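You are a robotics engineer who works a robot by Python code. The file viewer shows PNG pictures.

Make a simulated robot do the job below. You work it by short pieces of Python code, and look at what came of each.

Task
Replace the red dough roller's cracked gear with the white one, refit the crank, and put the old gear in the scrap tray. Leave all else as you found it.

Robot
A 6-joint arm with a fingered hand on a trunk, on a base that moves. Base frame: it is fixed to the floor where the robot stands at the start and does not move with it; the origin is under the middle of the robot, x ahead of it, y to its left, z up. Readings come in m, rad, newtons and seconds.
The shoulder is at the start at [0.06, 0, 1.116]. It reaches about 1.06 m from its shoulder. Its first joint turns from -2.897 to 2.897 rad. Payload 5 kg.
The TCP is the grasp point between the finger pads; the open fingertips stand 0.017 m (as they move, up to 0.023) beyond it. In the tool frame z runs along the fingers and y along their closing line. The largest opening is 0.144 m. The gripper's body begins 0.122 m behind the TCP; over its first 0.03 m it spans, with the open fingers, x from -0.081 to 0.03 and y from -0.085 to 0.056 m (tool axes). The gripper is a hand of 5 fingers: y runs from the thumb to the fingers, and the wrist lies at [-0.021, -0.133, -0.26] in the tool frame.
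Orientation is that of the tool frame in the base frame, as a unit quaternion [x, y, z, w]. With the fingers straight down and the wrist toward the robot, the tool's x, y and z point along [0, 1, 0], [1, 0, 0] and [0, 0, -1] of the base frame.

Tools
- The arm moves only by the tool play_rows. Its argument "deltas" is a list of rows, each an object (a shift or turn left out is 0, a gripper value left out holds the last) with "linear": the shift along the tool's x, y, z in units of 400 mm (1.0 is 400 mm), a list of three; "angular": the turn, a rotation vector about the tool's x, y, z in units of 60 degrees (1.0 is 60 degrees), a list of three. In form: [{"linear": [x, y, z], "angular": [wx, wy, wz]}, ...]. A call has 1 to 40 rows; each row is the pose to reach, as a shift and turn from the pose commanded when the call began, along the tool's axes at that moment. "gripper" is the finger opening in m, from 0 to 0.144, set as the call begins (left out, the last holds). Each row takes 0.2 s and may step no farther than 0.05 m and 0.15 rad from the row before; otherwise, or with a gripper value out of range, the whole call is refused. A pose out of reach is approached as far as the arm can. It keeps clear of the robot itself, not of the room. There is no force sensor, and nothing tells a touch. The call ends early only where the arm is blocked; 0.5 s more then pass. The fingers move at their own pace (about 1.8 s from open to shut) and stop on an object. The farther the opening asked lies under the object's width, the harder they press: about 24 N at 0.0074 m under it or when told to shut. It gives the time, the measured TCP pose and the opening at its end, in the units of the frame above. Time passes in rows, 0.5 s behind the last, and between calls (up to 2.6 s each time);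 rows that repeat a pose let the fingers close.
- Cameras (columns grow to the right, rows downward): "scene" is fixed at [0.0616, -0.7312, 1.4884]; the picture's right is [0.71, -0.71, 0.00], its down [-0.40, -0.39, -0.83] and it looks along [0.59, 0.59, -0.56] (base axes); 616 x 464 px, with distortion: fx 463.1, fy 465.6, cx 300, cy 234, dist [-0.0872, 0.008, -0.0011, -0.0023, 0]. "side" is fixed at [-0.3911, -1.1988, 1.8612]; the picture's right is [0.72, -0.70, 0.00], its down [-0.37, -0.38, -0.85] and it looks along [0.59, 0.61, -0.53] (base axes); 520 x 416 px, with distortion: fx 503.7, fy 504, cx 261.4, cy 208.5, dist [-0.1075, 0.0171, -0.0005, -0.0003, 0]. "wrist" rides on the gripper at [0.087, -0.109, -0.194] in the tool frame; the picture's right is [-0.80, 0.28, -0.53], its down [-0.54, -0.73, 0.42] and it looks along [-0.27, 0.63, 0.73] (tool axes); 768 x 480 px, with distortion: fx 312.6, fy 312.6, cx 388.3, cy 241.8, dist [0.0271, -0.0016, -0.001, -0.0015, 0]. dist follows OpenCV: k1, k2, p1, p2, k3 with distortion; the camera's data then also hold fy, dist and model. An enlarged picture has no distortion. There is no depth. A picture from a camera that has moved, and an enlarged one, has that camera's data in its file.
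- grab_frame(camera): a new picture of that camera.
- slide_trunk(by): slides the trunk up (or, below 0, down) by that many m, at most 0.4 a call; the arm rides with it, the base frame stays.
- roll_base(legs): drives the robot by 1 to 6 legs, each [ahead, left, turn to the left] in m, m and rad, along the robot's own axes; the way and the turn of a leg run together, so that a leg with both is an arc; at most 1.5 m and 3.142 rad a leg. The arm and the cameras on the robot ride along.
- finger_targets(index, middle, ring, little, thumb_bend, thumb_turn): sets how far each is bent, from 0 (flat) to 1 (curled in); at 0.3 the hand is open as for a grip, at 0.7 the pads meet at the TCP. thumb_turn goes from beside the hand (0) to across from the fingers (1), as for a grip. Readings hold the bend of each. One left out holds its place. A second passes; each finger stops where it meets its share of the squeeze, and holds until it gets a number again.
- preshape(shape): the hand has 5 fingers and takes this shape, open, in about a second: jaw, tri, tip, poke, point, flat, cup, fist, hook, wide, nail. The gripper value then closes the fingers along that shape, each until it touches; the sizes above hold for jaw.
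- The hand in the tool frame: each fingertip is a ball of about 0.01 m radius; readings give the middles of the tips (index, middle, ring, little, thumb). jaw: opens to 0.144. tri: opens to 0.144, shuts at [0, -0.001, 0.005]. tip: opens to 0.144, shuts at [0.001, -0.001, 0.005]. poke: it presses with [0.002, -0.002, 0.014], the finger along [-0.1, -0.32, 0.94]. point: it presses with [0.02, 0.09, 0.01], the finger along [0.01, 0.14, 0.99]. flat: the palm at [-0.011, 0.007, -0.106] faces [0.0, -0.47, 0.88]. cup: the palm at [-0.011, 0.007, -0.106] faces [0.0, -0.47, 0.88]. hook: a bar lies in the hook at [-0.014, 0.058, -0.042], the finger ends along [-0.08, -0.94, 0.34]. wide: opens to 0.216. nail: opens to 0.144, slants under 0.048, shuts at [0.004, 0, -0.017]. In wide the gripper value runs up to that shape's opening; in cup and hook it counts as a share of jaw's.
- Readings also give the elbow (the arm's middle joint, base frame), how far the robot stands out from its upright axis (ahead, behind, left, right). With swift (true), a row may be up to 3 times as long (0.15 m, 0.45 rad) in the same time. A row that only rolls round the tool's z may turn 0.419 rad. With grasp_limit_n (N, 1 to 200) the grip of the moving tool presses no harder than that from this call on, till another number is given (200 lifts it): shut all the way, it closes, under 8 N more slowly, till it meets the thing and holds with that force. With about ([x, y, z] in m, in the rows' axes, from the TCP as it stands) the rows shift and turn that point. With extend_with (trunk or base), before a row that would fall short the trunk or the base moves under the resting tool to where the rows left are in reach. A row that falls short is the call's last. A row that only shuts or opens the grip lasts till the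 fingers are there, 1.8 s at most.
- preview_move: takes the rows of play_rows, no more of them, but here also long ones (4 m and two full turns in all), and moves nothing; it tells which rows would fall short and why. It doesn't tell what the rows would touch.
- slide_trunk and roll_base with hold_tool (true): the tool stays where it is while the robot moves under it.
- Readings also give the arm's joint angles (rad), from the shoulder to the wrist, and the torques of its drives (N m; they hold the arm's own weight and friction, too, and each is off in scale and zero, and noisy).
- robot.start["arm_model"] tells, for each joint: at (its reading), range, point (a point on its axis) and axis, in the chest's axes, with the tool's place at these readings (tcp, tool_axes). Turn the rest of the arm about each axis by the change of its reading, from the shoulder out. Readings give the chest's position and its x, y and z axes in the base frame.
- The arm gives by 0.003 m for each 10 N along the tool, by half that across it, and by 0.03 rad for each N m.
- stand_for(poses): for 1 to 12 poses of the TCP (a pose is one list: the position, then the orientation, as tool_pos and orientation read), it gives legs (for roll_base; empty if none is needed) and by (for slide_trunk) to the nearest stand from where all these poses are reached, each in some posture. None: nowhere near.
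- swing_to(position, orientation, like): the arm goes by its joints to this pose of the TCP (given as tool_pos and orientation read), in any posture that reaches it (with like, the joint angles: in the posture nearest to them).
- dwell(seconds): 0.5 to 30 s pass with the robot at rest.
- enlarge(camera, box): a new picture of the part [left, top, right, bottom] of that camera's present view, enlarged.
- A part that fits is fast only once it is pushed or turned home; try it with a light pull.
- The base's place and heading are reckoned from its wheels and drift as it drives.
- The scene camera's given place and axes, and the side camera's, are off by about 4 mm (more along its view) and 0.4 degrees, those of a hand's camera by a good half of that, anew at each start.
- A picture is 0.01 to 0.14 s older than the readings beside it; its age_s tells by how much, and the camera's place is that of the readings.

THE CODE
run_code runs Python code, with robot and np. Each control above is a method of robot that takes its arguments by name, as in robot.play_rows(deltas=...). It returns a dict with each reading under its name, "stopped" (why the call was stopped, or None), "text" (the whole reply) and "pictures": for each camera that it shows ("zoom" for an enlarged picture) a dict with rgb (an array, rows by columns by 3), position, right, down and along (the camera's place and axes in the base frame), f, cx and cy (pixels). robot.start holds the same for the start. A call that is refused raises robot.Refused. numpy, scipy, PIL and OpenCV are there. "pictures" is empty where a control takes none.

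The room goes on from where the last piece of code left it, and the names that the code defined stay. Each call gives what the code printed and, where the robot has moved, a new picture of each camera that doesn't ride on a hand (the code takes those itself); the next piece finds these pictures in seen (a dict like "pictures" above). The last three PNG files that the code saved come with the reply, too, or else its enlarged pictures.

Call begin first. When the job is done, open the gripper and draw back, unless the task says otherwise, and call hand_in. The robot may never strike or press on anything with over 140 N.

Request:
begin()

```text
The code runs in /workdir/runs/start0.
clock: 0.0
tool_pos: [0.4208, -0.2478, 1.1037]
orientation: [0.707, 0.707, 0.0, 0.0]
finger_gap: 0.1436
shape: jaw
bend: [0.3, 0.3, 0.3, 0.3, 0.3, 0.97]
fingertips: [[0.0085, 0.0813, 0.0049], [-0.0158, 0.0818, 0.0065], [-0.0392, 0.0831, -0.0001], [-0.0619, 0.0798, -0.0259], [0.0002, -0.0842, 0.0027]]
joint angles: [0.869, -0.243, 0.0, 2.166, 0.368, 1.023, -1.477]
joint torques: [-0.26, -11.78, 2.47, -17.37, 1.92, 0.01, 0.08]
elbow: [0.0315, 0.0384, 1.4709]
trunk travel left (down, up): [-0.525, 0.065]
robot x, y, heading: [-0.0011, -0.0008, -0.004]
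stands out: [0.528, 0.319, 0.319, 0.336]
chest position: [-0.0007, -0.0002, 1.1162]
chest axes: [[1.0, 0.0, -0.0002], [0.0, 1.0, 0.0001], [0.0002, -0.0001, 1.0]]
at 0 s; pictures: scene, side
```

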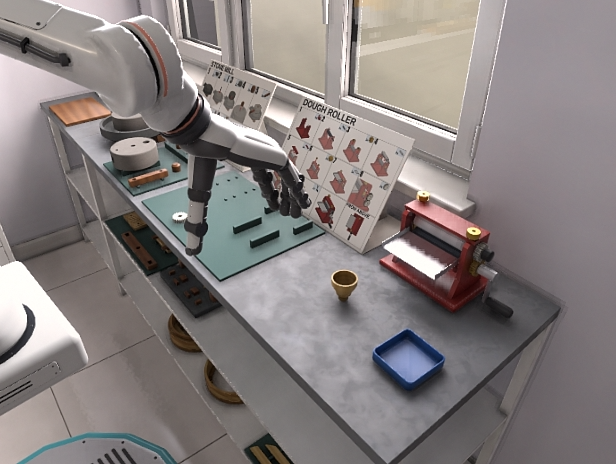

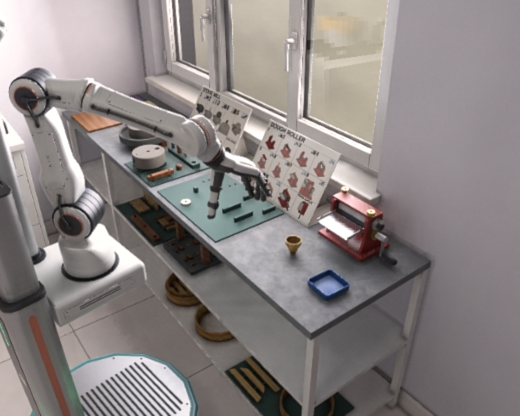

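```python
from PIL import Image
import json
print({k:v for k,v in robot.start.items() if k not in('pictures','text')})
def sv(p,name):
    Image.fromarray(np.asarray(p['rgb']).astype('uint8')).save(name)
r=robot.enlarge(camera='scene',box=[370,180,530,330]); sv(r['pictures']['zoom'],'a.png')
print({k:v for k,v in r['pictures']['zoom'].items() if k!='rgb'}, r['pictures']['zoom']['rgb'].shape)
r=robot.enlarge(camera='scene',box=[270,90,430,260]); sv(r['pictures']['zoom'],'b.png')
r=robot.grab_frame(camera='wrist'); print(r['pictures'].keys()); sv(r['pictures']['wrist'],'c.png')
print({k:v for k,v in r['pictures']['wrist'].items() if k!='rgb'})
```

```text
{'stopped': None, 'clock': 0.0, 'tool_pos': [0.4208, -0.2478, 1.1037], 'orientation': [0.707, 0.707, 0.0, 0.0], 'finger_gap': 0.1436, 'shape': 'jaw', 'bend': [0.3, 0.3, 0.3, 0.3, 0.3, 0.97], 'fingertips': [[0.0085, 0.0813, 0.0049], [-0.0158, 0.0818, 0.0065], [-0.0392, 0.0831, -0.0001], [-0.0619, 0.0798, -0.0259], [0.0002, -0.0842, 0.0027]], 'joint angles': [0.869, -0.243, 0.0, 2.166, 0.368, 1.023, -1.477], 'joint torques': [-0.26, -11.78, 2.47, -17.37, 1.92, 0.01, 0.08], 'elbow': [0.0315, 0.0384, 1.4709], 'trunk travel left (down, up)': [-0.525, 0.065], 'robot x, y, heading': [-0.0011, -0.0008, -0.004], 'stands out': [0.528, 0.319, 0.319, 0.336], 'chest position': [-0.0007, -0.0002, 1.1162], 'chest axes': [[1.0, 0.0, -0.0002], [0.0, 1.0, 0.0001], [0.0002, -0.0001, 1.0]], 'arm_model': {'at': [0.86848, -0.24295, 0.0, 2.1663, 0.36757, 1.02311, -1.4762], 'range': [[-2.86234, 2.86234], [-1.46608, 2.05949], [0.0, 0.0], [0.03491, 2.56563], [-2.86234, 2.86234], [-2.86234, 2.86234], [-3.00197, 3.00197]], 'point': [[0.0598, 0.0001, -0.1714], [0.0598, 0.0001, 0.0003], [0.0433, 0.0196, 0.1033], [0.0293, 0.0362, 0.353], [0.1176, -0.0682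, 0.3444], [0.2867, -0.2681, 0.2482], [0.3289, -0.2681, 0.1923]], 'axis': [[0.0002, -0.0001, -1.0], [0.7634, 0.6459, 0.0001], [0.0, 0.0, 0.0], [0.7634, 0.6459, 0.0001], [0.6063, -0.7165, -0.3451], [0.9895, 0.0816, 0.1195], [0.6019, -0.0002, -0.7985]], 'slides': [False, False, False, False, False, False, False], 'tcp': [0.4201, -0.2469, -0.012], 'tool_axes': [[0.0001, 1.0, -0.0002], [1.0, -0.0001, 0.0002], [0.0002, -0.0002, -1.0]]}}
{'position': array([ 0.0616, -0.7312,  1.4884]), 'right': array([ 0.7053, -0.7089,  0.    ]), 'down': array([-0.3954, -0.3933, -0.83  ]), 'along': array([ 0.5884,  0.5854, -0.5577]), 'f': 1394.4, 'cx': -154.9, 'cy': 165.3, 'age_s': 0.08} (462, 616, 3)
dict_keys(['wrist'])
{'position': array([ 0.3109, -0.1608,  1.2961]), 'right': array([ 0.2838, -0.7959,  0.5348]), 'down': array([-0.7255, -0.5428, -0.423 ]), 'along': array([ 0.6269, -0.2679, -0.7316]), 'f': 312.6, 'cx': 388.3, 'cy': 241.8, 'fy': 312.6, 'dist': array([ 0.0271, -0.0016, -0.001 , -0.0015,  0.    ]), 'model': 'radial', 'age_s': 0.042}
at 0 s; pictures: a.png, b.png, c.png
```

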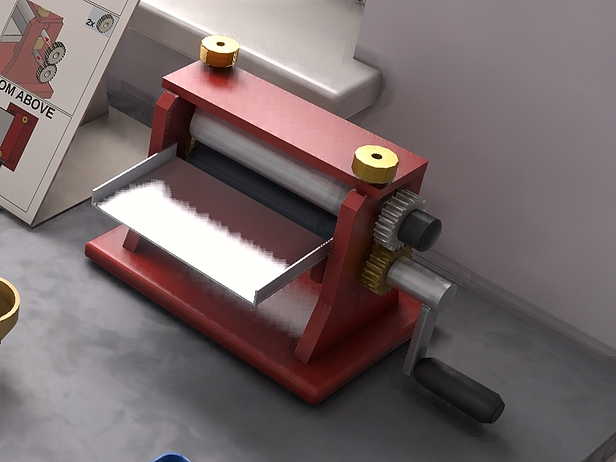

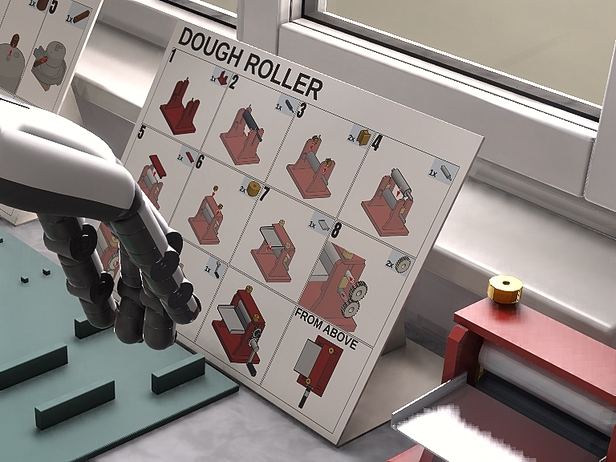

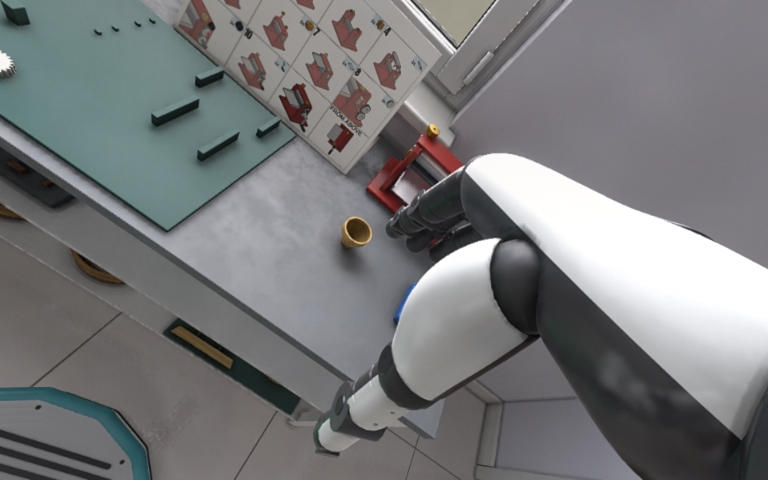

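```python
r=robot.enlarge(camera='scene',box=[450,225,530,325]); sv(r['pictures']['zoom'],'a.png')
r=robot.enlarge(camera='wrist',box=[160,0,400,180]); sv(r['pictures']['zoom'],'b.png')
r=robot.enlarge(camera='side',box=[335,205,415,275]); sv(r['pictures']['zoom'],'c.png')
```

```text
at 0 s; pictures: a.png, b.png, c.png
```

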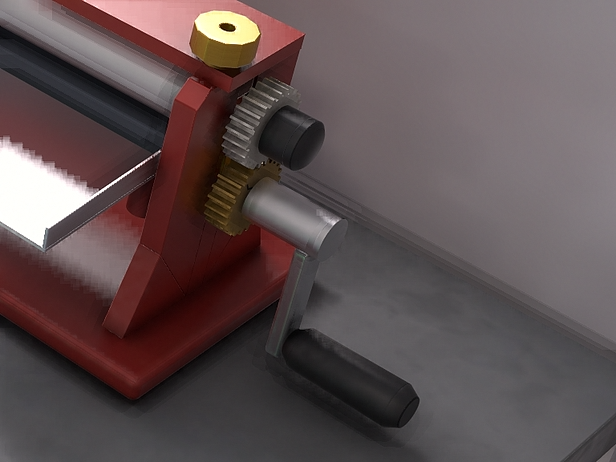

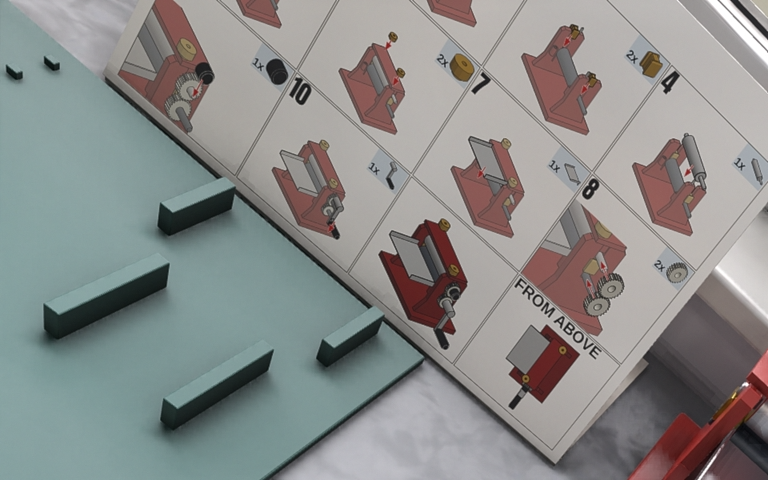

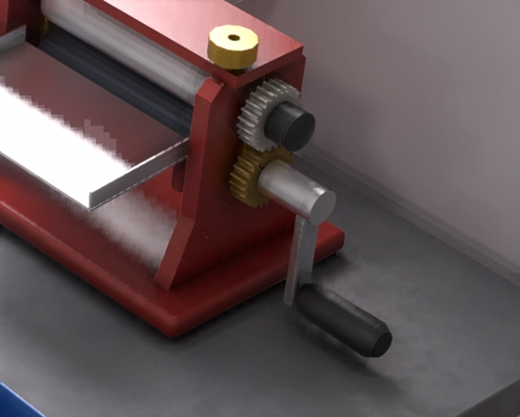

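```python
import cv2
from scipy.spatial.transform import Rotation as Rot
np.set_printoptions(precision=4,suppress=True,linewidth=150)
def K_of(p):
    return np.array([[p['f'],0,p['cx']],[0,p.get('fy',p['f']),p['cy']],[0,0,1.]])
def D_of(p):
    return np.array(p['dist'],float) if p.get('dist') is not None else np.zeros(5)
def Rc(p):
    M=np.array([p['right'],p['down'],p['along']],float).T
    U,_,Vt=np.linalg.svd(M); return U@Vt
def ray(p,u,v):
    x=cv2.undistortPoints(np.array([[[u,v]]],float),K_of(p),D_of(p))[0,0]
    d=Rc(p)@np.array([x[0],x[1],1.]); return np.array(p['position'],float),d/np.linalg.norm(d)
def proj(p,X):
    X=np.atleast_2d(X).astype(float)
    Xc=(X-np.array(p['position']))@Rc(p)
    return cv2.projectPoints(Xc,np.zeros(3),np.zeros(3),K_of(p),D_of(p))[0][:,0]
def tri(obs):
    A=np.zeros((3,3));b=np.zeros(3);rs=[]
    for p,u,v in obs:
        o,d=ray(p,u,v);M=np.eye(3)-np.outer(d,d);A+=M;b+=M@o;rs.append((o,M))
    X=np.linalg.solve(A,b)
    return X,np.array([np.linalg.norm(M@(X-o)) for o,M in rs])
def onplane(p,u,v,n,c):
    o,d=ray(p,u,v);n=np.array(n,float);t=(c-n@o)/(n@d);return o+t*d
def onz(p,u,v,z): return onplane(p,u,v,[0,0,1],z)
def grab(c): return robot.grab_frame(camera=c)['pictures'][c]
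def zoom(c,box): return robot.enlarge(camera=c,box=[int(b) for b in box])['pictures']['zoom']
S0=robot.start['pictures']['scene'];D0=robot.start['pictures']['side'];W0=grab('wrist')
print({k:v for k,v in S0.items() if k!='rgb'})
print('mat corner',tri([(S0,219,279),(W0,167,231)]))
print('sheet corner',tri([(S0,361,253),(W0,346,174)]))
print('knob far',tri([(S0,424,194),(W0,433,128)]))
print('cup',tri([(S0,344,277),(W0,357,231)]))
print('gear',tri([(S0,180,216),(W0,2,63)]))
print('table corner',tri([(D0,311,335),(W0,437,437)]))
zw=zoom('scene',[140,190,220,250]);sv(zw,'a.png')
zw2=zoom('scene',[350,310,460,400]);sv(zw2,'b.png')
```

```text
{'position': array([ 0.0616, -0.7312,  1.4884]), 'right': array([ 0.7053, -0.7089,  0.    ]), 'down': array([-0.3954, -0.3933, -0.83  ]), 'along': array([ 0.5884,  0.5854, -0.5577]), 'f': 463.1, 'cx': 300.0, 'cy': 234.0, 'fy': 465.6, 'dist': array([-0.0872,  0.008 , -0.0011, -0.0023,  0.    ]), 'model': 'radial', 'age_s': 0.08}
mat corner (array([ 0.5088, -0.0274,  0.8196]), array([0.0003, 0.0003]))
sheet corner (array([ 0.8172, -0.1902,  0.8145]), array([0.0015, 0.0015]))
knob far (array([ 0.9167, -0.2805,  0.9733]), array([0.0036, 0.0036]))
cup (array([ 0.6672, -0.2574,  0.8621]), array([0.0039, 0.0039]))
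gear (array([0.5737, 0.216 , 0.855 ]), array([0.0049, 0.0049]))
table corner (array([ 0.4304, -0.5608,  0.7927]), array([0.0032, 0.0032]))
at 0 s; pictures: a.png, b.png
```

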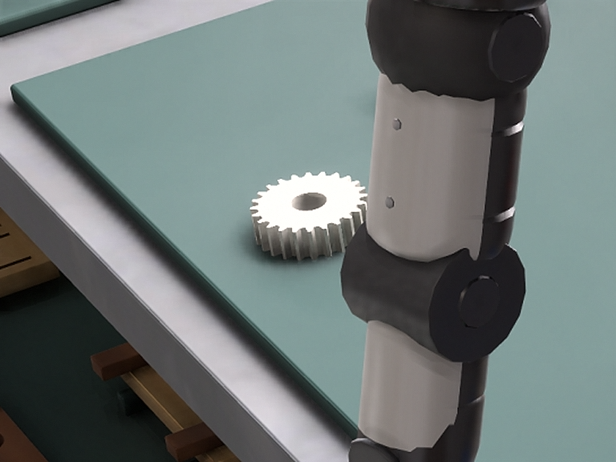

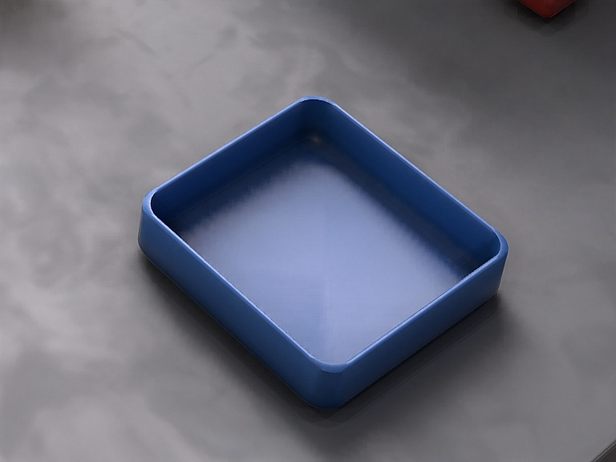

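```python
for n,(u,v) in dict(tcorner_far=(565,306),tfront=(388,463),tfront2=(400,455),tfrontl=(141,205),tback=(480,255),base_near=(452,311),base_left=(379,262),tray=(408,360),cupbase=(343,298),gear=(180,219)).items():
    print(n,onz(S0,u,v,0.815))
for n,(u,v) in dict(c1=(311,335),c2=(430,260),c3=(60,113)).items():
    print(n,onz(D0,u,v,0.815))
zs=zoom('scene',[450,225,530,325]);zd=zoom('side',[335,205,415,275])
for n,a,b in [('knob',(227,27),(234,37)),('cap',(310,143),(305,130)),('hub',(335,238),(322,208)),('handle',(408,411),(382,343)),('basecorner',(135,385),(173,320))]:
    print(n,tri([(zs,*a),(zd,*b)]))
print(onz(zs,135,398,0.815),onz(zd,173,334,0.815),onz(zd,343,243,0.815))
print(robot.start['text'])
```

```text
tcorner_far [ 0.9812 -0.6326  0.815 ]
tfront [ 0.4244 -0.5607  0.815 ]
tfront2 [ 0.448  -0.5663  0.815 ]
tfrontl [0.5531 0.4081 0.815 ]
tback [ 1.021  -0.4067  0.815 ]
base_near [ 0.7929 -0.4576  0.815 ]
base_left [ 0.8209 -0.2435  0.815 ]
tray [ 0.6162 -0.4656  0.815 ]
cupbase [ 0.6623 -0.2653  0.815 ]
gear [0.5914 0.2614 0.815 ]
c1 [ 0.4095 -0.574   0.815 ]
c2 [ 0.9598 -0.6327  0.815 ]
c3 [0.6677 1.5756 0.815 ]
knob (array([ 0.8592, -0.4367,  0.9717]), array([0.0039, 0.0039]))
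cap (array([ 0.8816, -0.4775,  0.9173]), array([0.0037, 0.0037]))
hub (array([ 0.8696, -0.5031,  0.8827]), array([0.0044, 0.0044]))
handle (array([ 0.8659, -0.5561,  0.816 ]), array([0.0032, 0.0032]))
basecorner (array([ 0.8067, -0.4548,  0.8063]), array([0.0017, 0.0017]))
[ 0.7918 -0.4624  0.815 ] [ 0.7837 -0.4695  0.815 ] [ 0.9278 -0.4873  0.815 ]
clock: 0.0
tool_pos: [0.4208, -0.2478, 1.1037]
orientation: [0.707, 0.707, 0.0, 0.0]
finger_gap: 0.1436
shape: jaw
bend: [0.3, 0.3, 0.3, 0.3, 0.3, 0.97]
fingertips: [[0.0085, 0.0813, 0.0049], [-0.0158, 0.0818, 0.0065], [-0.0392, 0.0831, -0.0001], [-0.0619, 0.0798, -0.0259], [0.0002, -0.0842, 0.0027]]
joint angles: [0.869, -0.243, 0.0, 2.166, 0.368, 1.023, -1.477]
joint torques: [-0.26, -11.78, 2.47, -17.37, 1.92, 0.01, 0.08]
elbow: [0.0315, 0.0384, 1.4709]
trunk travel left (down, up): [-0.525, 0.065]
robot x, y, heading: [-0.0011, -0.0008, -0.004]
stands out: [0.528, 0.319, 0.319, 0.336]
chest position: [-0.0007, -0.0002, 1.1162]
chest axes: [[1.0, 0.0, -0.0002], [0.0, 1.0, 0.0001], [0.0002, -0.0001, 1.0]]
at 0 s; pictures: 011_zoom.png, 012_zoom.png
```

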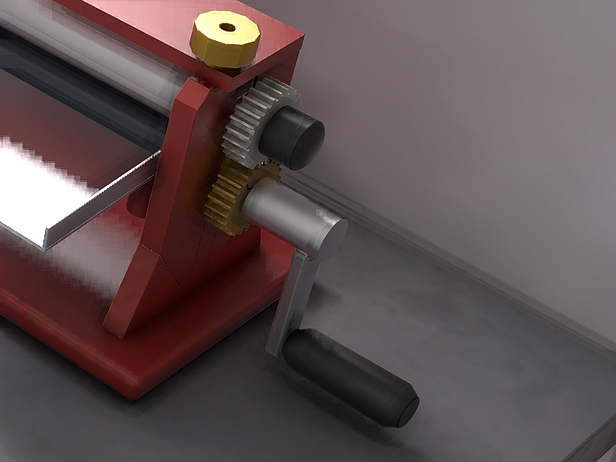

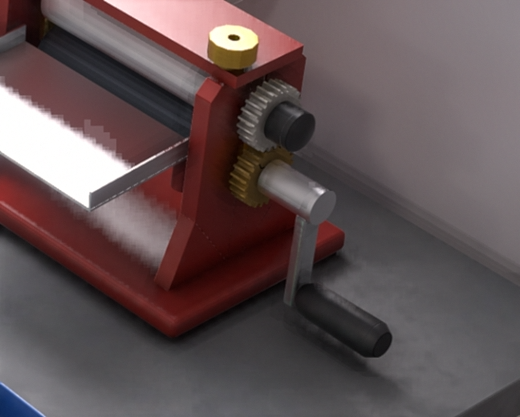

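```python
AM=robot.start['arm_model']
ST={'r':robot.start}
def upd(r):
    ST['r']=r
    if r.get('stopped'): print('STOPPED:',r['stopped'])
    return r
def pose():
    r=ST['r'];return np.array(r['tool_pos'],float),Rot.from_quat(r['orientation']).as_matrix()
def show():
    r=ST['r'];p,R=pose()
    print('t',r['clock'],'pos',p,'x',R[:,0],'y',R[:,1],'z',R[:,2],'gap',r['finger_gap'],'q',r['joint angles'])
def rows_to(wps,step=0.03,astep=0.1,start=None):
    p0,R0=start if start is not None else pose()
    rows=[];pa,Ra=p0,R0
    for pb,Rb in wps:
        pb=np.array(pb,float)
        if Rb is None: Rb=Ra
        rv=Rot.from_matrix(Ra.T@Rb).as_rotvec()
        n=max(1,int(np.ceil(max(np.linalg.norm(pb-pa)/step,np.linalg.norm(rv)/astep))))
        for i in range(1,n+1):
            s=i/n;p=pa+(pb-pa)*s;R=Ra@Rot.from_rotvec(rv*s).as_matrix()
            rows.append({'linear':list(map(float,R0.T@(p-p0)/0.4)),'angular':list(map(float,Rot.from_matrix(R0.T@R).as_rotvec()/(np.pi/3)))})
        pa,Ra=pb,Rb
    return rows
def move(p,R=None,step=0.03,astep=0.1,**kw):
    rows=rows_to([(p,R)],step,astep)
    assert len(rows)<=40,len(rows)
    r=upd(robot.play_rows(deltas=rows,**kw));return r
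def preview(wps):
    return robot.preview_move(deltas=rows_to(wps,step=0.1,astep=0.3))['text']
def fk(q,chest=None,CR=None):
    # returns tcp,R,joint points in base frame
    Rm=np.eye(3);t=np.zeros(3);pts=[]
    for i in range(7):
        a=np.array(AM['axis'][i],float);c=np.array(AM['point'][i],float)
        pts.append(Rm@c+t)
        if np.linalg.norm(a)<0.5: continue
        Ri=Rot.from_rotvec(a/np.linalg.norm(a)*(q[i]-AM['at'][i])).as_matrix()
        t=Rm@(c-Ri@c)+t;Rm=Rm@Ri
    p=Rm@np.array(AM['tcp'])+t;R=Rm@np.array(AM['tool_axes']).T
    if chest is None:
        chest=np.array(ST['r']['chest position']);CR=np.array(ST['r']['chest axes']).T
    return CR@p+chest,CR@R,np.array(pts)@CR.T+chest
from scipy.optimize import least_squares
LO=np.array([r[0] for r in AM['range']]);HI=np.array([r[1] for r in AM['range']])
IDX=[0,1,3,4,5,6]
def ik(p,R,q0,chest=None,CR=None):
    def full(x):
        q=np.zeros(7);q[IDX]=x;return q
    def f(x):
        pp,RR,_=fk(full(x),chest,CR);return np.r_[pp-p,0.3*Rot.from_matrix(RR.T@R).as_rotvec()]
    x0=np.clip(np.array(q0,float)[IDX],LO[IDX]+1e-3,HI[IDX]-1e-3)
    s=least_squares(f,x0,bounds=(LO[IDX],HI[IDX]),max_nfev=60)
    return full(s.x),np.linalg.norm(s.fun)
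def Rzy(z,y):
    z=np.array(z,float);z/=np.linalg.norm(z);y=np.array(y,float);y-=z*(y@z);y/=np.linalg.norm(y);return np.array([np.cross(y,z),y,z]).T
def quat(R): return list(map(float,Rot.from_matrix(R).as_quat()))
p,R=pose()
CAMP=R.T@(W0['position']-p);CAMR=R.T@Rc(W0);print(CAMP,CAMR)
print(fk(ST['r']['joint angles']))
R0=R.copy()
print(preview([([0.50,0.20,1.05],R0)]))
```

```text
[ 0.087  -0.1099 -0.1924] [[-0.7959 -0.5429 -0.2679]
 [ 0.2838 -0.7255  0.6269]
 [-0.5347  0.423   0.7315]]
(array([ 0.4194, -0.2474,  1.1043]), array([[ 0.0001,  1.    ,  0.0005],
       [ 1.    , -0.0001, -0.0007],
       [-0.0007,  0.0005, -1.    ]]), array([[ 0.0591, -0.0001,  0.9448],
       [ 0.0591, -0.0001,  1.1165],
       [ 0.0426,  0.0194,  1.2195],
       [ 0.0287,  0.036 ,  1.4692],
       [ 0.1169, -0.0685,  1.4606],
       [ 0.2859, -0.2685,  1.3645],
       [ 0.3281, -0.2685,  1.3086]]))
every row is in reach
fingertips at the last pose, as now bent (base frame): [[0.581, 0.21, 1.045], [0.582, 0.185, 1.044], [0.583, 0.162, 1.05], [0.58, 0.14, 1.076], [0.417, 0.201, 1.047]]
at 0 s; pictures: scene, side
```

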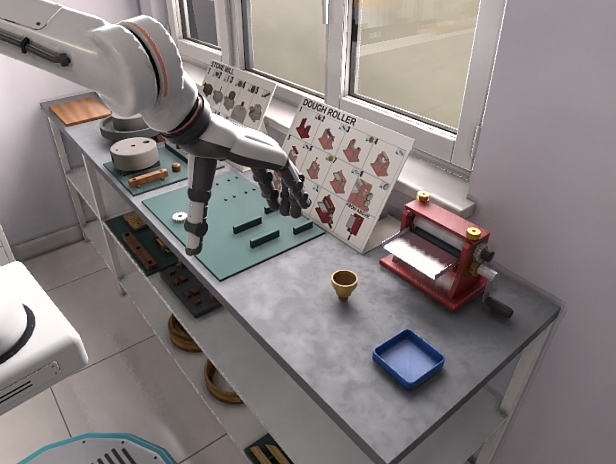

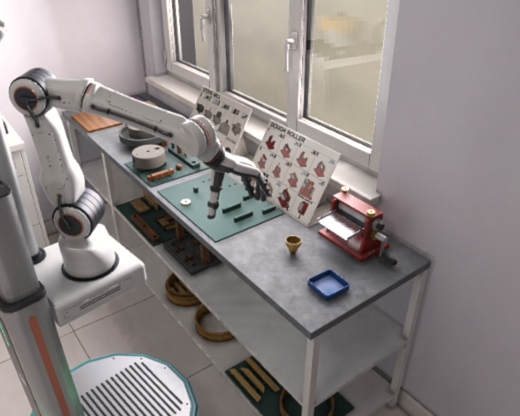

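```python
move([0.55,-0.17,1.05],R0);show()
W1=grab('wrist');sv(W1,'a.png')
```

```text
t 1.9 pos [ 0.5504 -0.1677  1.0511] x [0.     1.     0.0014] y [ 1.      0.     -0.0014] z [-0.0014  0.0014 -1.    ] gap 0.1437 q [0.489, -0.04, 0.0, 2.103, 0.386, 0.654, -1.052]
at 2 s; pictures: scene, side, a.png
```

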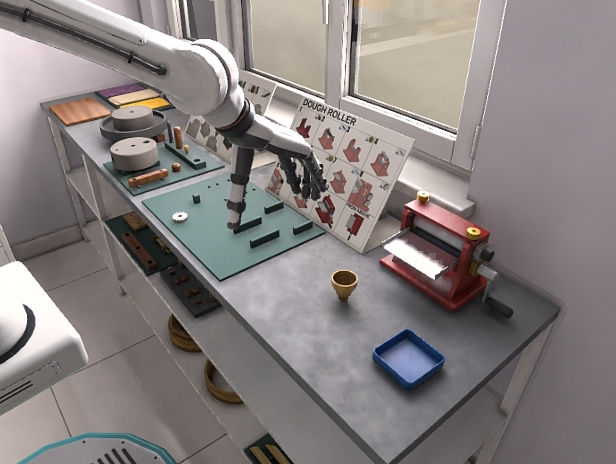

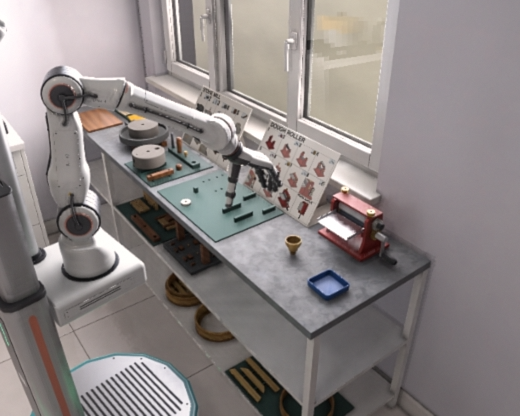

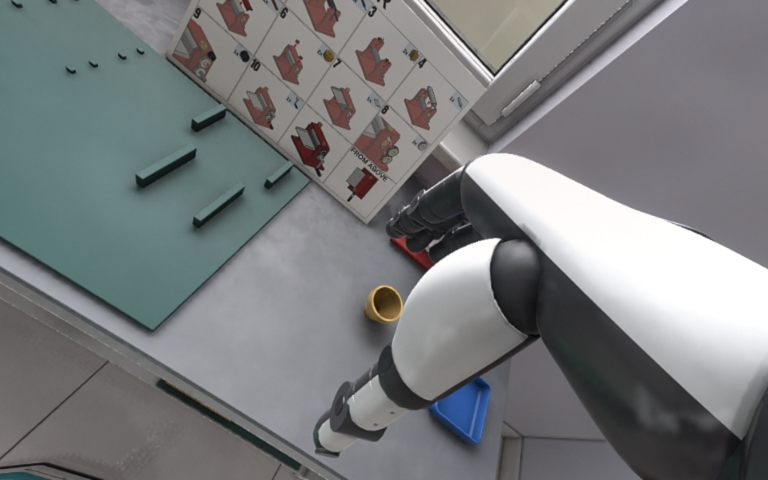

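```python
def svr(p,name,ang=0):
    Image.fromarray(np.asarray(p['rgb']).astype('uint8')).rotate(ang,expand=True,resample=Image.BICUBIC).save(name)
svr(zoom('wrist',[325,100,453,180]),'a.png',35)
svr(zoom('wrist',[140,5,268,85]),'b.png',35)
svr(zoom('wrist',[225,75,385,185]),'c.png',35)
```

```text
at 2 s; pictures: a.png, b.png, c.png
```

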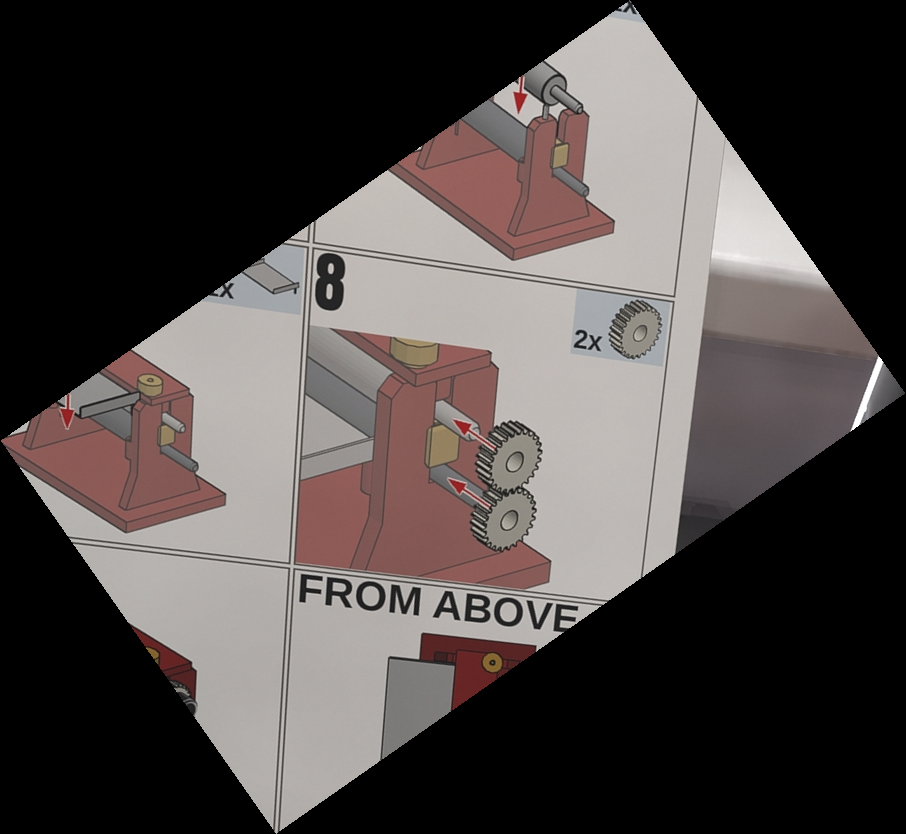

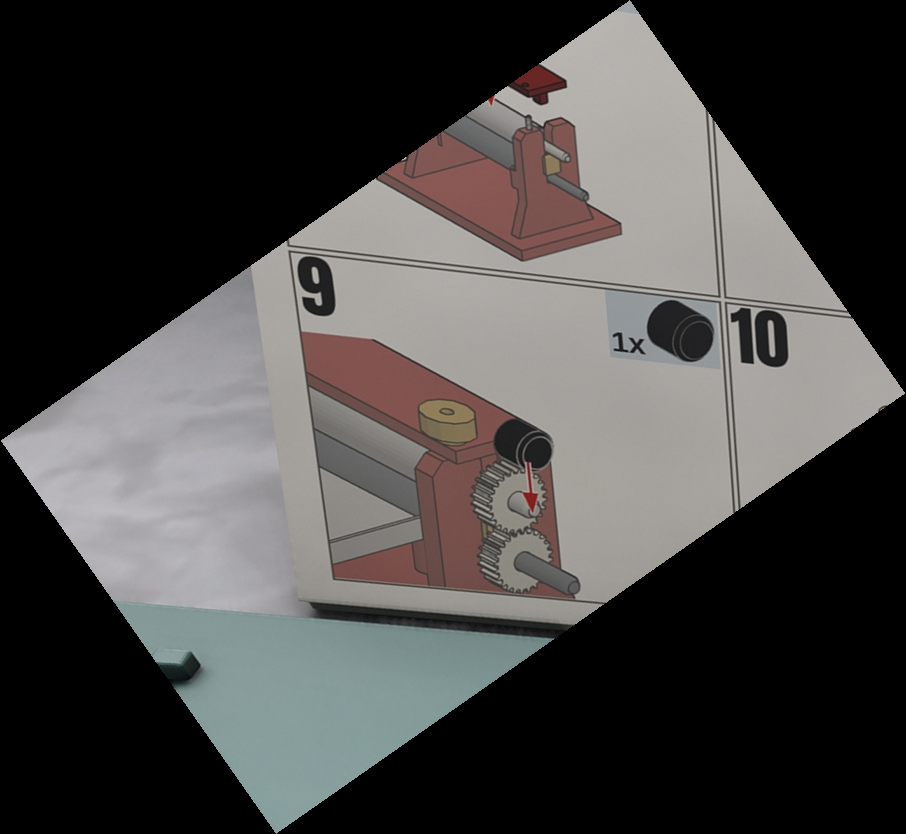

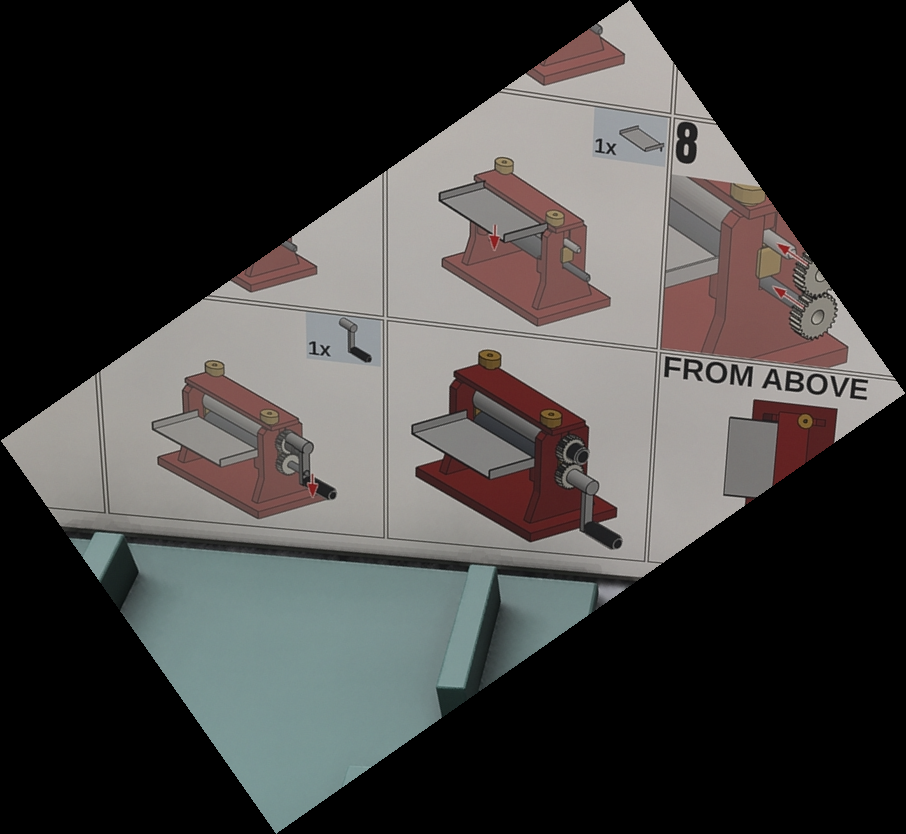

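```python
move([0.55,0.05,1.05],R0);show()
W2=grab('wrist')
def zoomat(c,X,w,pic=None):
    pic=pic or grab(c);u,v=proj(pic,X)[0];H,W=pic['rgb'].shape[:2];h=w*H/W
    l=min(max(u-w/2,0),W-w);t=min(max(v-h/2,0),H-h)
    return zoom(c,[round(l),round(t),round(l+w),round(t+h)])
G0=np.array([0.59,0.255,0.825])
Z2=zoomat('wrist',G0,128,W2);sv(Z2,'a.png')
move([0.56,0.20,0.95],R0);show()
W3=grab('wrist');sv(W3,'b.png')
Z3=zoomat('wrist',G0,128,W3);sv(Z3,'c.png')
```

```text
t 4.5 pos [0.547  0.05   1.0486] x [0. 1. 0.] y [1. 0. 0.] z [ 0.  0. -1.] gap 0.1437 q [-0.079, -0.178, 0.0, 2.248, -0.239, 0.497, 0.04]
t 6.3 pos [0.5608 0.1985 0.9497] x [-0.      1.     -0.0014] y [ 1.     -0.     -0.0014] z [-0.0014 -0.0014 -1.    ] gap 0.1437 q [-0.45, 0.12, 0.0, 2.203, -0.988, 0.4, 1.124]
at 6 s; pictures: scene, side, a.png, b.png, c.png
```

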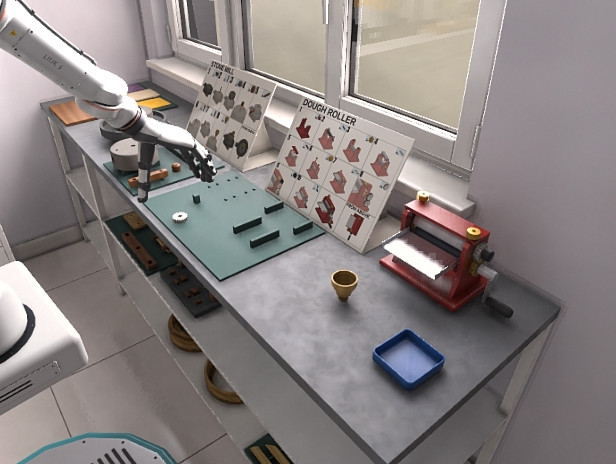

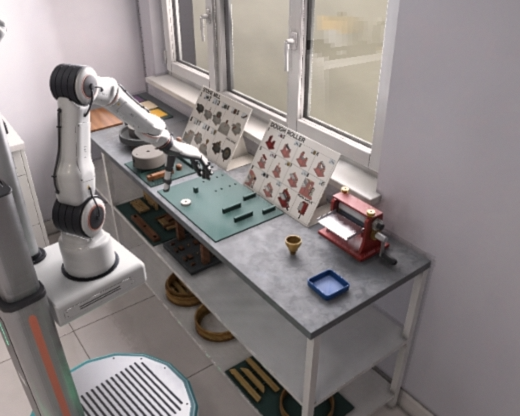

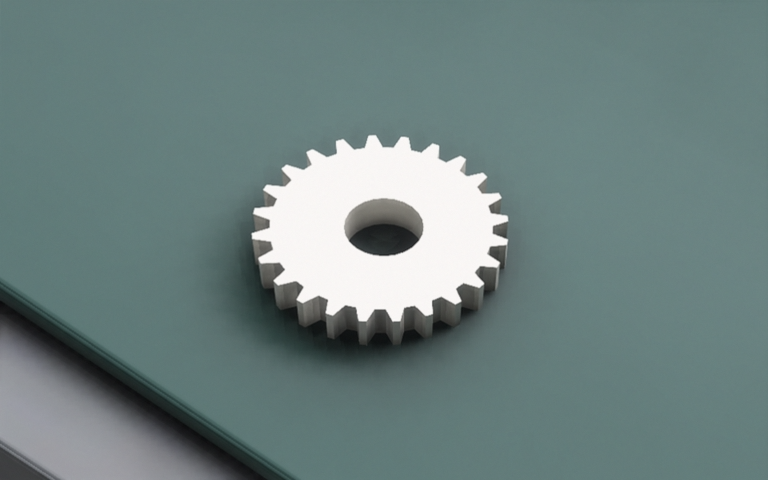

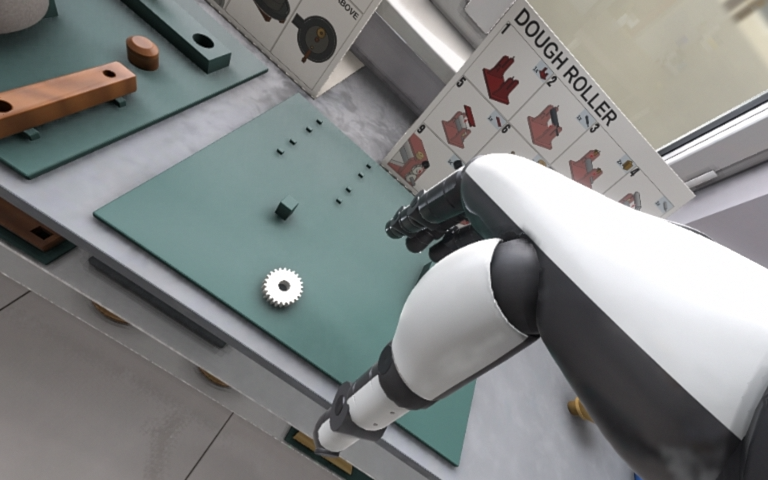

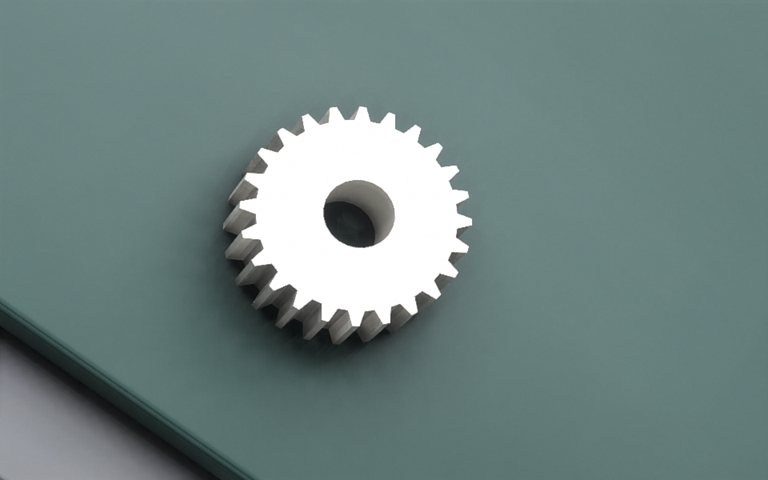

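```python
zg=zoomat('scene',G0,60)
def facepts(Z,thr=225):
    g=Z['rgb'].min(axis=2);m=(g>thr).astype('uint8')
    cs,h=cv2.findContours(m,cv2.RETR_CCOMP,cv2.CHAIN_APPROX_NONE)
    cs=sorted(cs,key=lambda c:-cv2.contourArea(c));return cs[0][:,0].astype(float),cs[1][:,0].astype(float)
o2,h2=facepts(Z2);o3,h3=facepts(Z3)
c2=cv2.fitEllipse(h2.astype('float32'))[0];c3=cv2.fitEllipse(h3.astype('float32'))[0]
X,e=tri([(Z2,*c2),(Z3,*c3)]);print(X,e)
try:
    og,hg=facepts(zg);cg=cv2.fitEllipse(hg.astype('float32'))[0];print(tri([(zg,*cg),(Z3,*c3)]),tri([(zg,*cg),(Z2,*c2)]))
except Exception as ex: print(ex)
for Z,o,h in((Z2,o2,h2),(Z3,o3,h3)):
    P=np.array([onz(Z,u,v,X[2]) for u,v in o]);Hh=np.array([onz(Z,u,v,X[2]) for u,v in h]);c=Hh.mean(0)
    rr=np.linalg.norm(P-c,axis=1);print(c,np.percentile(rr,[3,97]),np.linalg.norm(Hh-c,axis=1).mean())
GW=X.copy()
pics=[]
for s in['tip','tri','nail']:
    r=upd(robot.preshape(shape=s));print(s,r['fingertips'],r['bend'])
    r=upd(robot.play_rows(deltas=[{}],gripper=0.04));print(r['finger_gap'],r['fingertips'],r['bend'])
    pics.append(np.hstack([grab('wrist')['rgb'],cv2.resize(zoomat('scene',pose()[0]+[0,0,0.04],160)['rgb'],(640,480))]))
Image.fromarray(np.vstack(pics)).save('a.png')
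```

```text
[0.5965 0.2596 0.815 ] [0.0001 0.0001]
(array([0.592 , 0.2604, 0.8247]), array([0.0001, 0.0001])) (array([0.5908, 0.2563, 0.8275]), array([0.0011, 0.0011]))
[0.5966 0.2596 0.815 ] [0.0176 0.0204] 0.006540296047877759
[0.5964 0.2596 0.815 ] [0.0177 0.0205] 0.006496617279457135
tip [[0.0005, 0.0813, 0.0045], [-0.0128, -0.0055, -0.0646], [-0.0359, -0.0112, -0.0717], [-0.0524, -0.0126, -0.0796], [0.0002, -0.0842, 0.0027]] [0.31, 0.92, 0.92, 0.93, 0.31, 0.97]
0.0394 [[0.0007, 0.0271, 0.0051], [-0.0135, -0.0049, -0.0672], [-0.0346, -0.0098, -0.0779], [-0.0518, -0.0108, -0.0879], [0.0008, -0.03, 0.0046]] [0.6, 0.93, 0.95, 0.96, 0.58, 1.0]
tri [[0.011, 0.0794, 0.0053], [-0.0132, 0.0722, 0.0057], [-0.0346, -0.0098, -0.0779], [-0.0518, -0.0108, -0.0879], [0.0003, -0.0815, 0.0029]] [0.32, 0.36, 0.95, 0.96, 0.31, 0.97]
0.0406 [[0.012, 0.0298, 0.0057], [-0.0133, 0.0299, 0.005], [-0.0359, -0.0108, -0.0775], [-0.0509, -0.0113, -0.0877], [0.001, -0.0317, 0.004]] [0.59, 0.59, 0.95, 0.96, 0.59, 1.0]
nail [[0.0016, 0.0803, 0.003], [-0.013, -0.0056, -0.0612], [-0.0349, -0.0101, -0.0786], [-0.0509, -0.0113, -0.0877], [-0.0003, -0.0815, 0.0044]] [0.31, 0.9, 0.95, 0.96, 0.33, 0.97]
0.0399 [[0.0021, 0.03, -0.016], [-0.0126, -0.006, -0.0672], [-0.0349, -0.0101, -0.0786], [-0.0509, -0.0113, -0.0877], [0.0017, -0.0319, -0.0181]] [0.7, 0.93, 0.95, 0.96, 0.48, 1.0]
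at 17 s; pictures: scene, side, a.png
```

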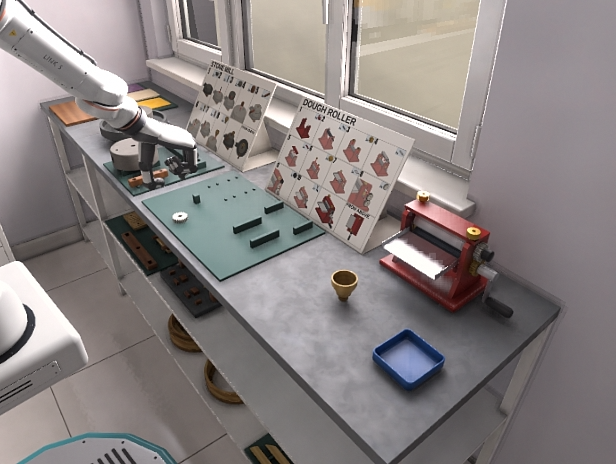

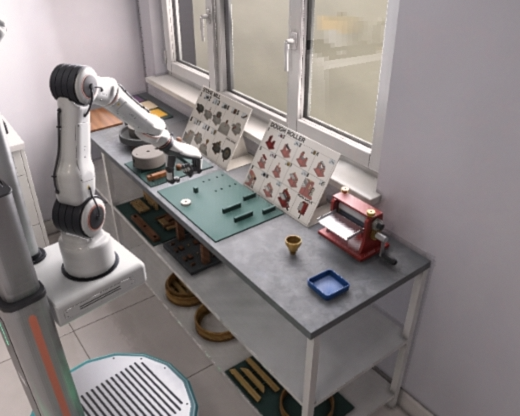

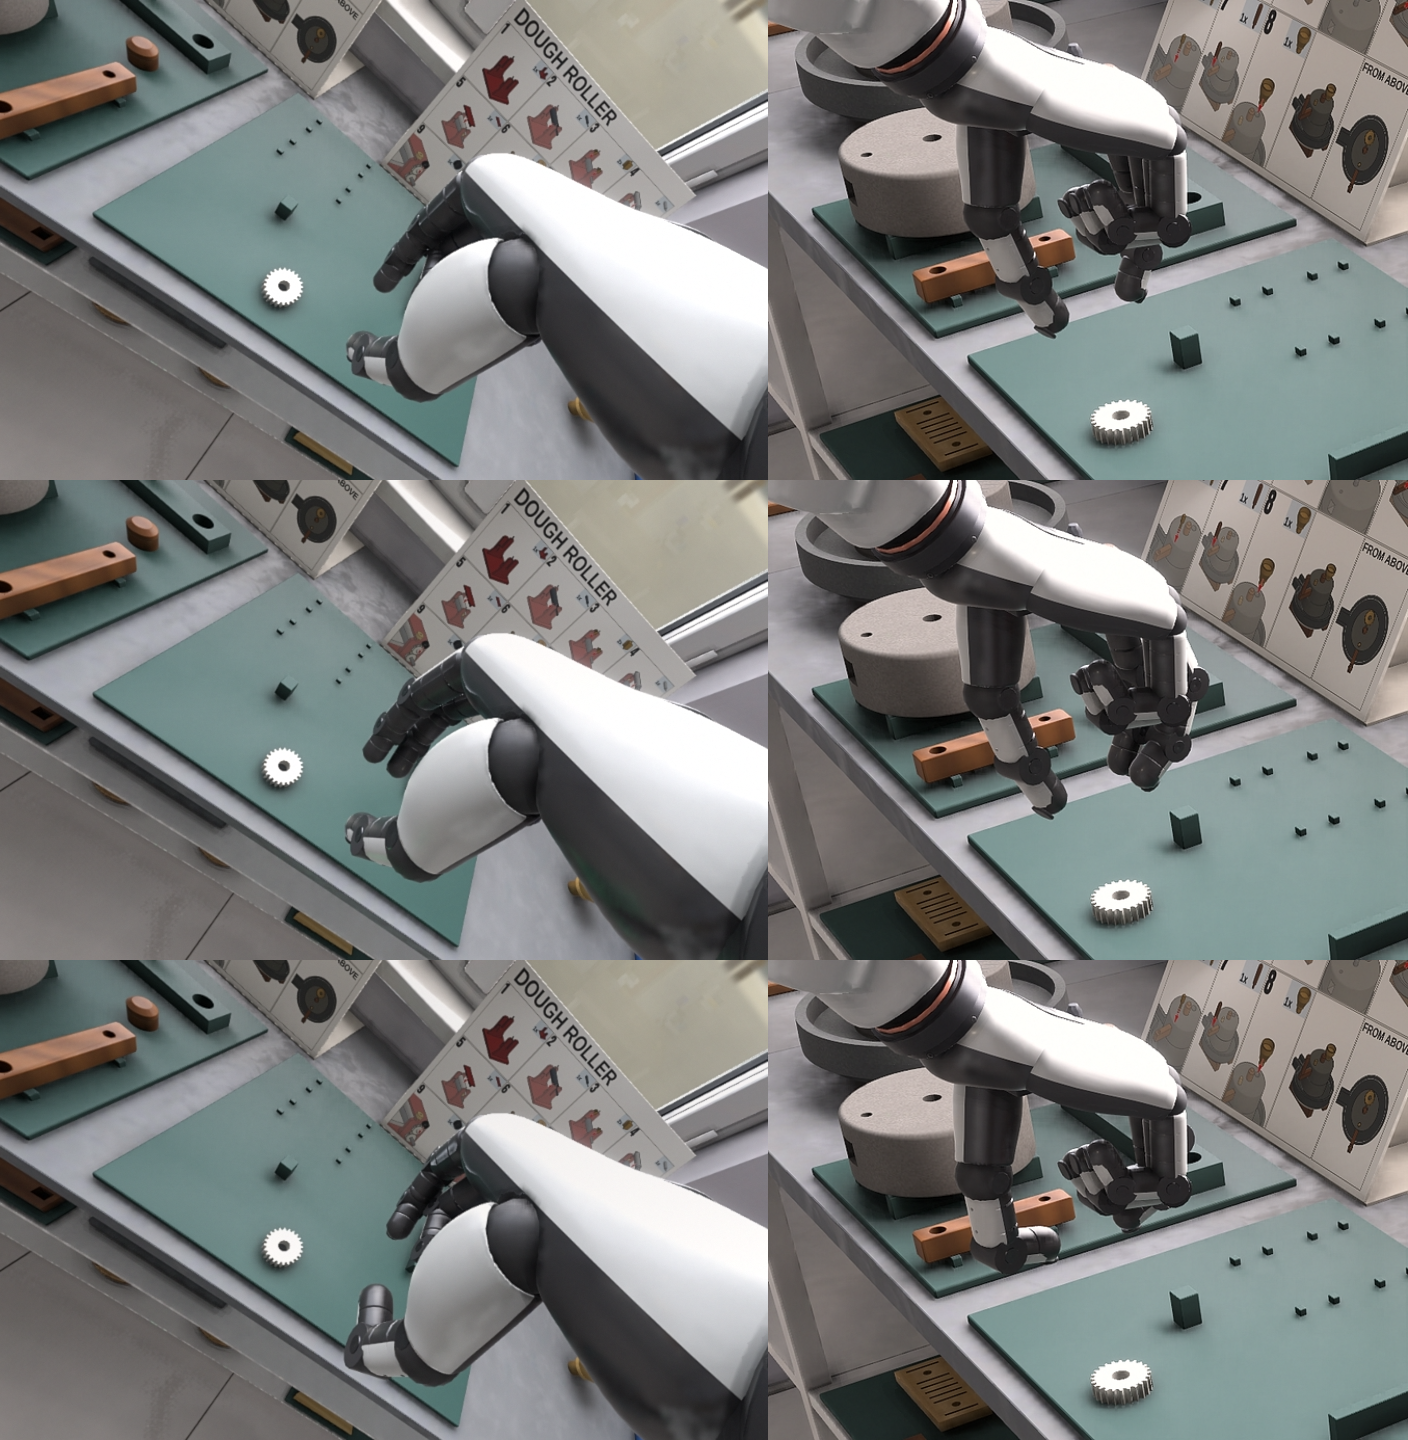

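```python
upd(robot.preshape(shape='tri'))
CMD=[np.array([0.5605,0.1995,0.950]),R0.copy()]
def mv(p=None,R=None,step=0.03,astep=0.1,via=(),hold=0,**kw):
    p=CMD[0] if p is None else np.array(p,float);R=CMD[1] if R is None else R
    rows=rows_to(list(via)+[(p,R)],step,astep,start=(CMD[0],CMD[1]))
    rows+= [rows[-1]]*hold
    assert len(rows)<=40,len(rows)
    r=upd(robot.play_rows(deltas=rows,**kw))
    if r.get('stopped'):
        print(r['text']);CMD[0],CMD[1]=pose()
    else: CMD[0],CMD[1]=p.copy(),R.copy()
    return r
def err():
    p,R=pose();return (p-CMD[0])*1000,np.degrees(Rot.from_matrix(R@CMD[1].T).as_rotvec())
def Rw(ax,deg): return Rot.from_euler(ax,deg,degrees=True).as_matrix()
VIEWS=[]
plan=[([0.58,0.20,0.90],R0),([0.55,0.10,0.92],R0),([0.55,0.12,0.95],Rw('z',30)@R0),([0.58,0.18,0.93],Rw('z',55)@R0),([0.56,0.12,0.95],Rw('x',25)@R0),
 ([0.52,0.14,0.93],Rw('y',-30)@R0),([0.60,0.17,0.95],Rw('y',18)@R0),([0.62,0.14,0.96],Rw('z',-25)@R0),([0.64,0.18,0.96],Rw('z',-20)@Rw('x',-15)@R0),([0.60,0.10,1.0],R0)]
for p,R in plan:
    print(robot.preview_move(deltas=rows_to([(p,R)],start=CMD))['text'][:60].replace('\n',' '))
    r=mv(p,R,hold=2)
    W=grab('wrist');Z=zoomat('wrist',GW+[0,0,0.003],128,W)
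    pp,RR=pose()
    VIEWS.append(dict(W=W,Z=Z,p=pp,R=RR,cp=CMD[0].copy(),cR=CMD[1].copy(),q=r['joint angles']))
    print(err(),(RR.T@(W['position']-pp))*1000,(CMD[1].T@(W['position']-CMD[0]))*1000,r['joint angles'])
    if r.get('stopped'): break
Image.fromarray(np.vstack([np.hstack([cv2.resize(v['W']['rgb'],(384,240)) for v in VIEWS[i:i+3]]+[np.zeros((240,384,3),'uint8')]*(3-len(VIEWS[i:i+3]))) for i in range(0,len(VIEWS),3)])).save('a.png')
```

```text
every row is in reach fingertips at the last pose, as now be
(array([ 0.8, -1.1, -0.4]), array([-0.081,  0.081,  0.   ])) [  85.7282 -109.2718 -192.1671] [  84.9 -108.2 -191.8] [-0.429, 0.262, 0.0, 2.173, -1.257, 0.316, 1.433]
every row is in reach fingertips at the last pose, as now be
(array([ 1.1, -0.1,  2.3]), array([0.1621, 0.    , 0.    ])) [  87.0445 -108.7    -192.3545] [  86.4 -107.6 -194.9] [-0.215, 0.075, 0.0, 2.346, -1.03, 0.176, 1.108]
every row is in reach fingertips at the last pose, as now be
(array([ 2.1, -2.1, -0.6]), array([-0.271 , -0.2403,  0.155 ])) [  87.197  -108.1156 -193.8802] [  85.2339 -107.8295 -192.6   ] [-0.087, 0.07, 0.0, 2.265, 0.808, 0.377, -1.332]
every row is in reach fingertips at the last pose, as now be
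(array([ 1.2,  0.4, -0.7]), array([-0.2126, -0.2934,  0.0869])) [  84.956  -110.1626 -192.4291] [  85.2504 -109.2565 -191.2   ] [-0.124, 0.29, 0.0, 2.037, 0.805, 0.66, -1.789]
every row is in reach fingertips at the last pose, as now be
(array([ 1.7, -1.1, -1.4]), array([ 0.084 ,  0.1142, -0.1407])) [  87.2477 -109.6171 -194.0994] [  85.7102 -107.5    -193.5075] [0.028, 0.093, 0.0, 2.342, 1.41, 0.419, -1.365]
would fall short: row 4, 5, 6, 7 (row 4: joint 3, 4 at its e
(array([ 23.6, -12.5,  12. ]), array([13.6198, 16.4162,  3.6494])) [  84.5323 -110.1732 -191.3906] [  26.5     -18.8333 -227.3798] [-0.157, -0.007, 0.0, 2.557, 2.875, 0.374, -2.803]
every row is in reach fingertips at the last pose, as now be
(array([ 25.2, -10.3,  -5.2]), array([13.8272, 16.4075,  3.9181])) [  85.5994 -107.9828 -193.5391] [  19.2     -29.2607 -232.1186] [-0.113, 0.593, 0.0, 1.484, -0.042, 1.192, -0.389]
every row is in reach fingertips at the last pose, as now be
(array([ 30. ,  -8.5, -17.3]), array([13.6433, 16.3463,  4.1429])) [  85.741  -108.8822 -191.801 ] [  65.2112   -7.5685 -208.3   ] [-0.175, 0.422, 0.0, 1.731, -0.305, 0.801, 0.429]
every row is in reach fingertips at the last pose, as now be
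(array([ 25.3,  -7.8, -15. ]), array([13.7343, 16.525 ,  4.0199])) [  86.9295 -108.3072 -192.5087] [  52.4065  -24.1155 -212.9188] [-0.321, 0.559, 0.0, 1.501, -0.593, 1.049, 0.407]
every row is in reach fingertips at the last pose, as now be
(array([ 42.5, -18.1, -25.5]), array([13.6127, 16.3842,  3.9942])) [  85.609  -108.0994 -191.4795] [  11.4   -8.9 -202.9] [0.021, 0.36, 0.0, 1.773, 0.192, 0.801, -0.489]
at 36 s; pictures: scene, side, a.png
```

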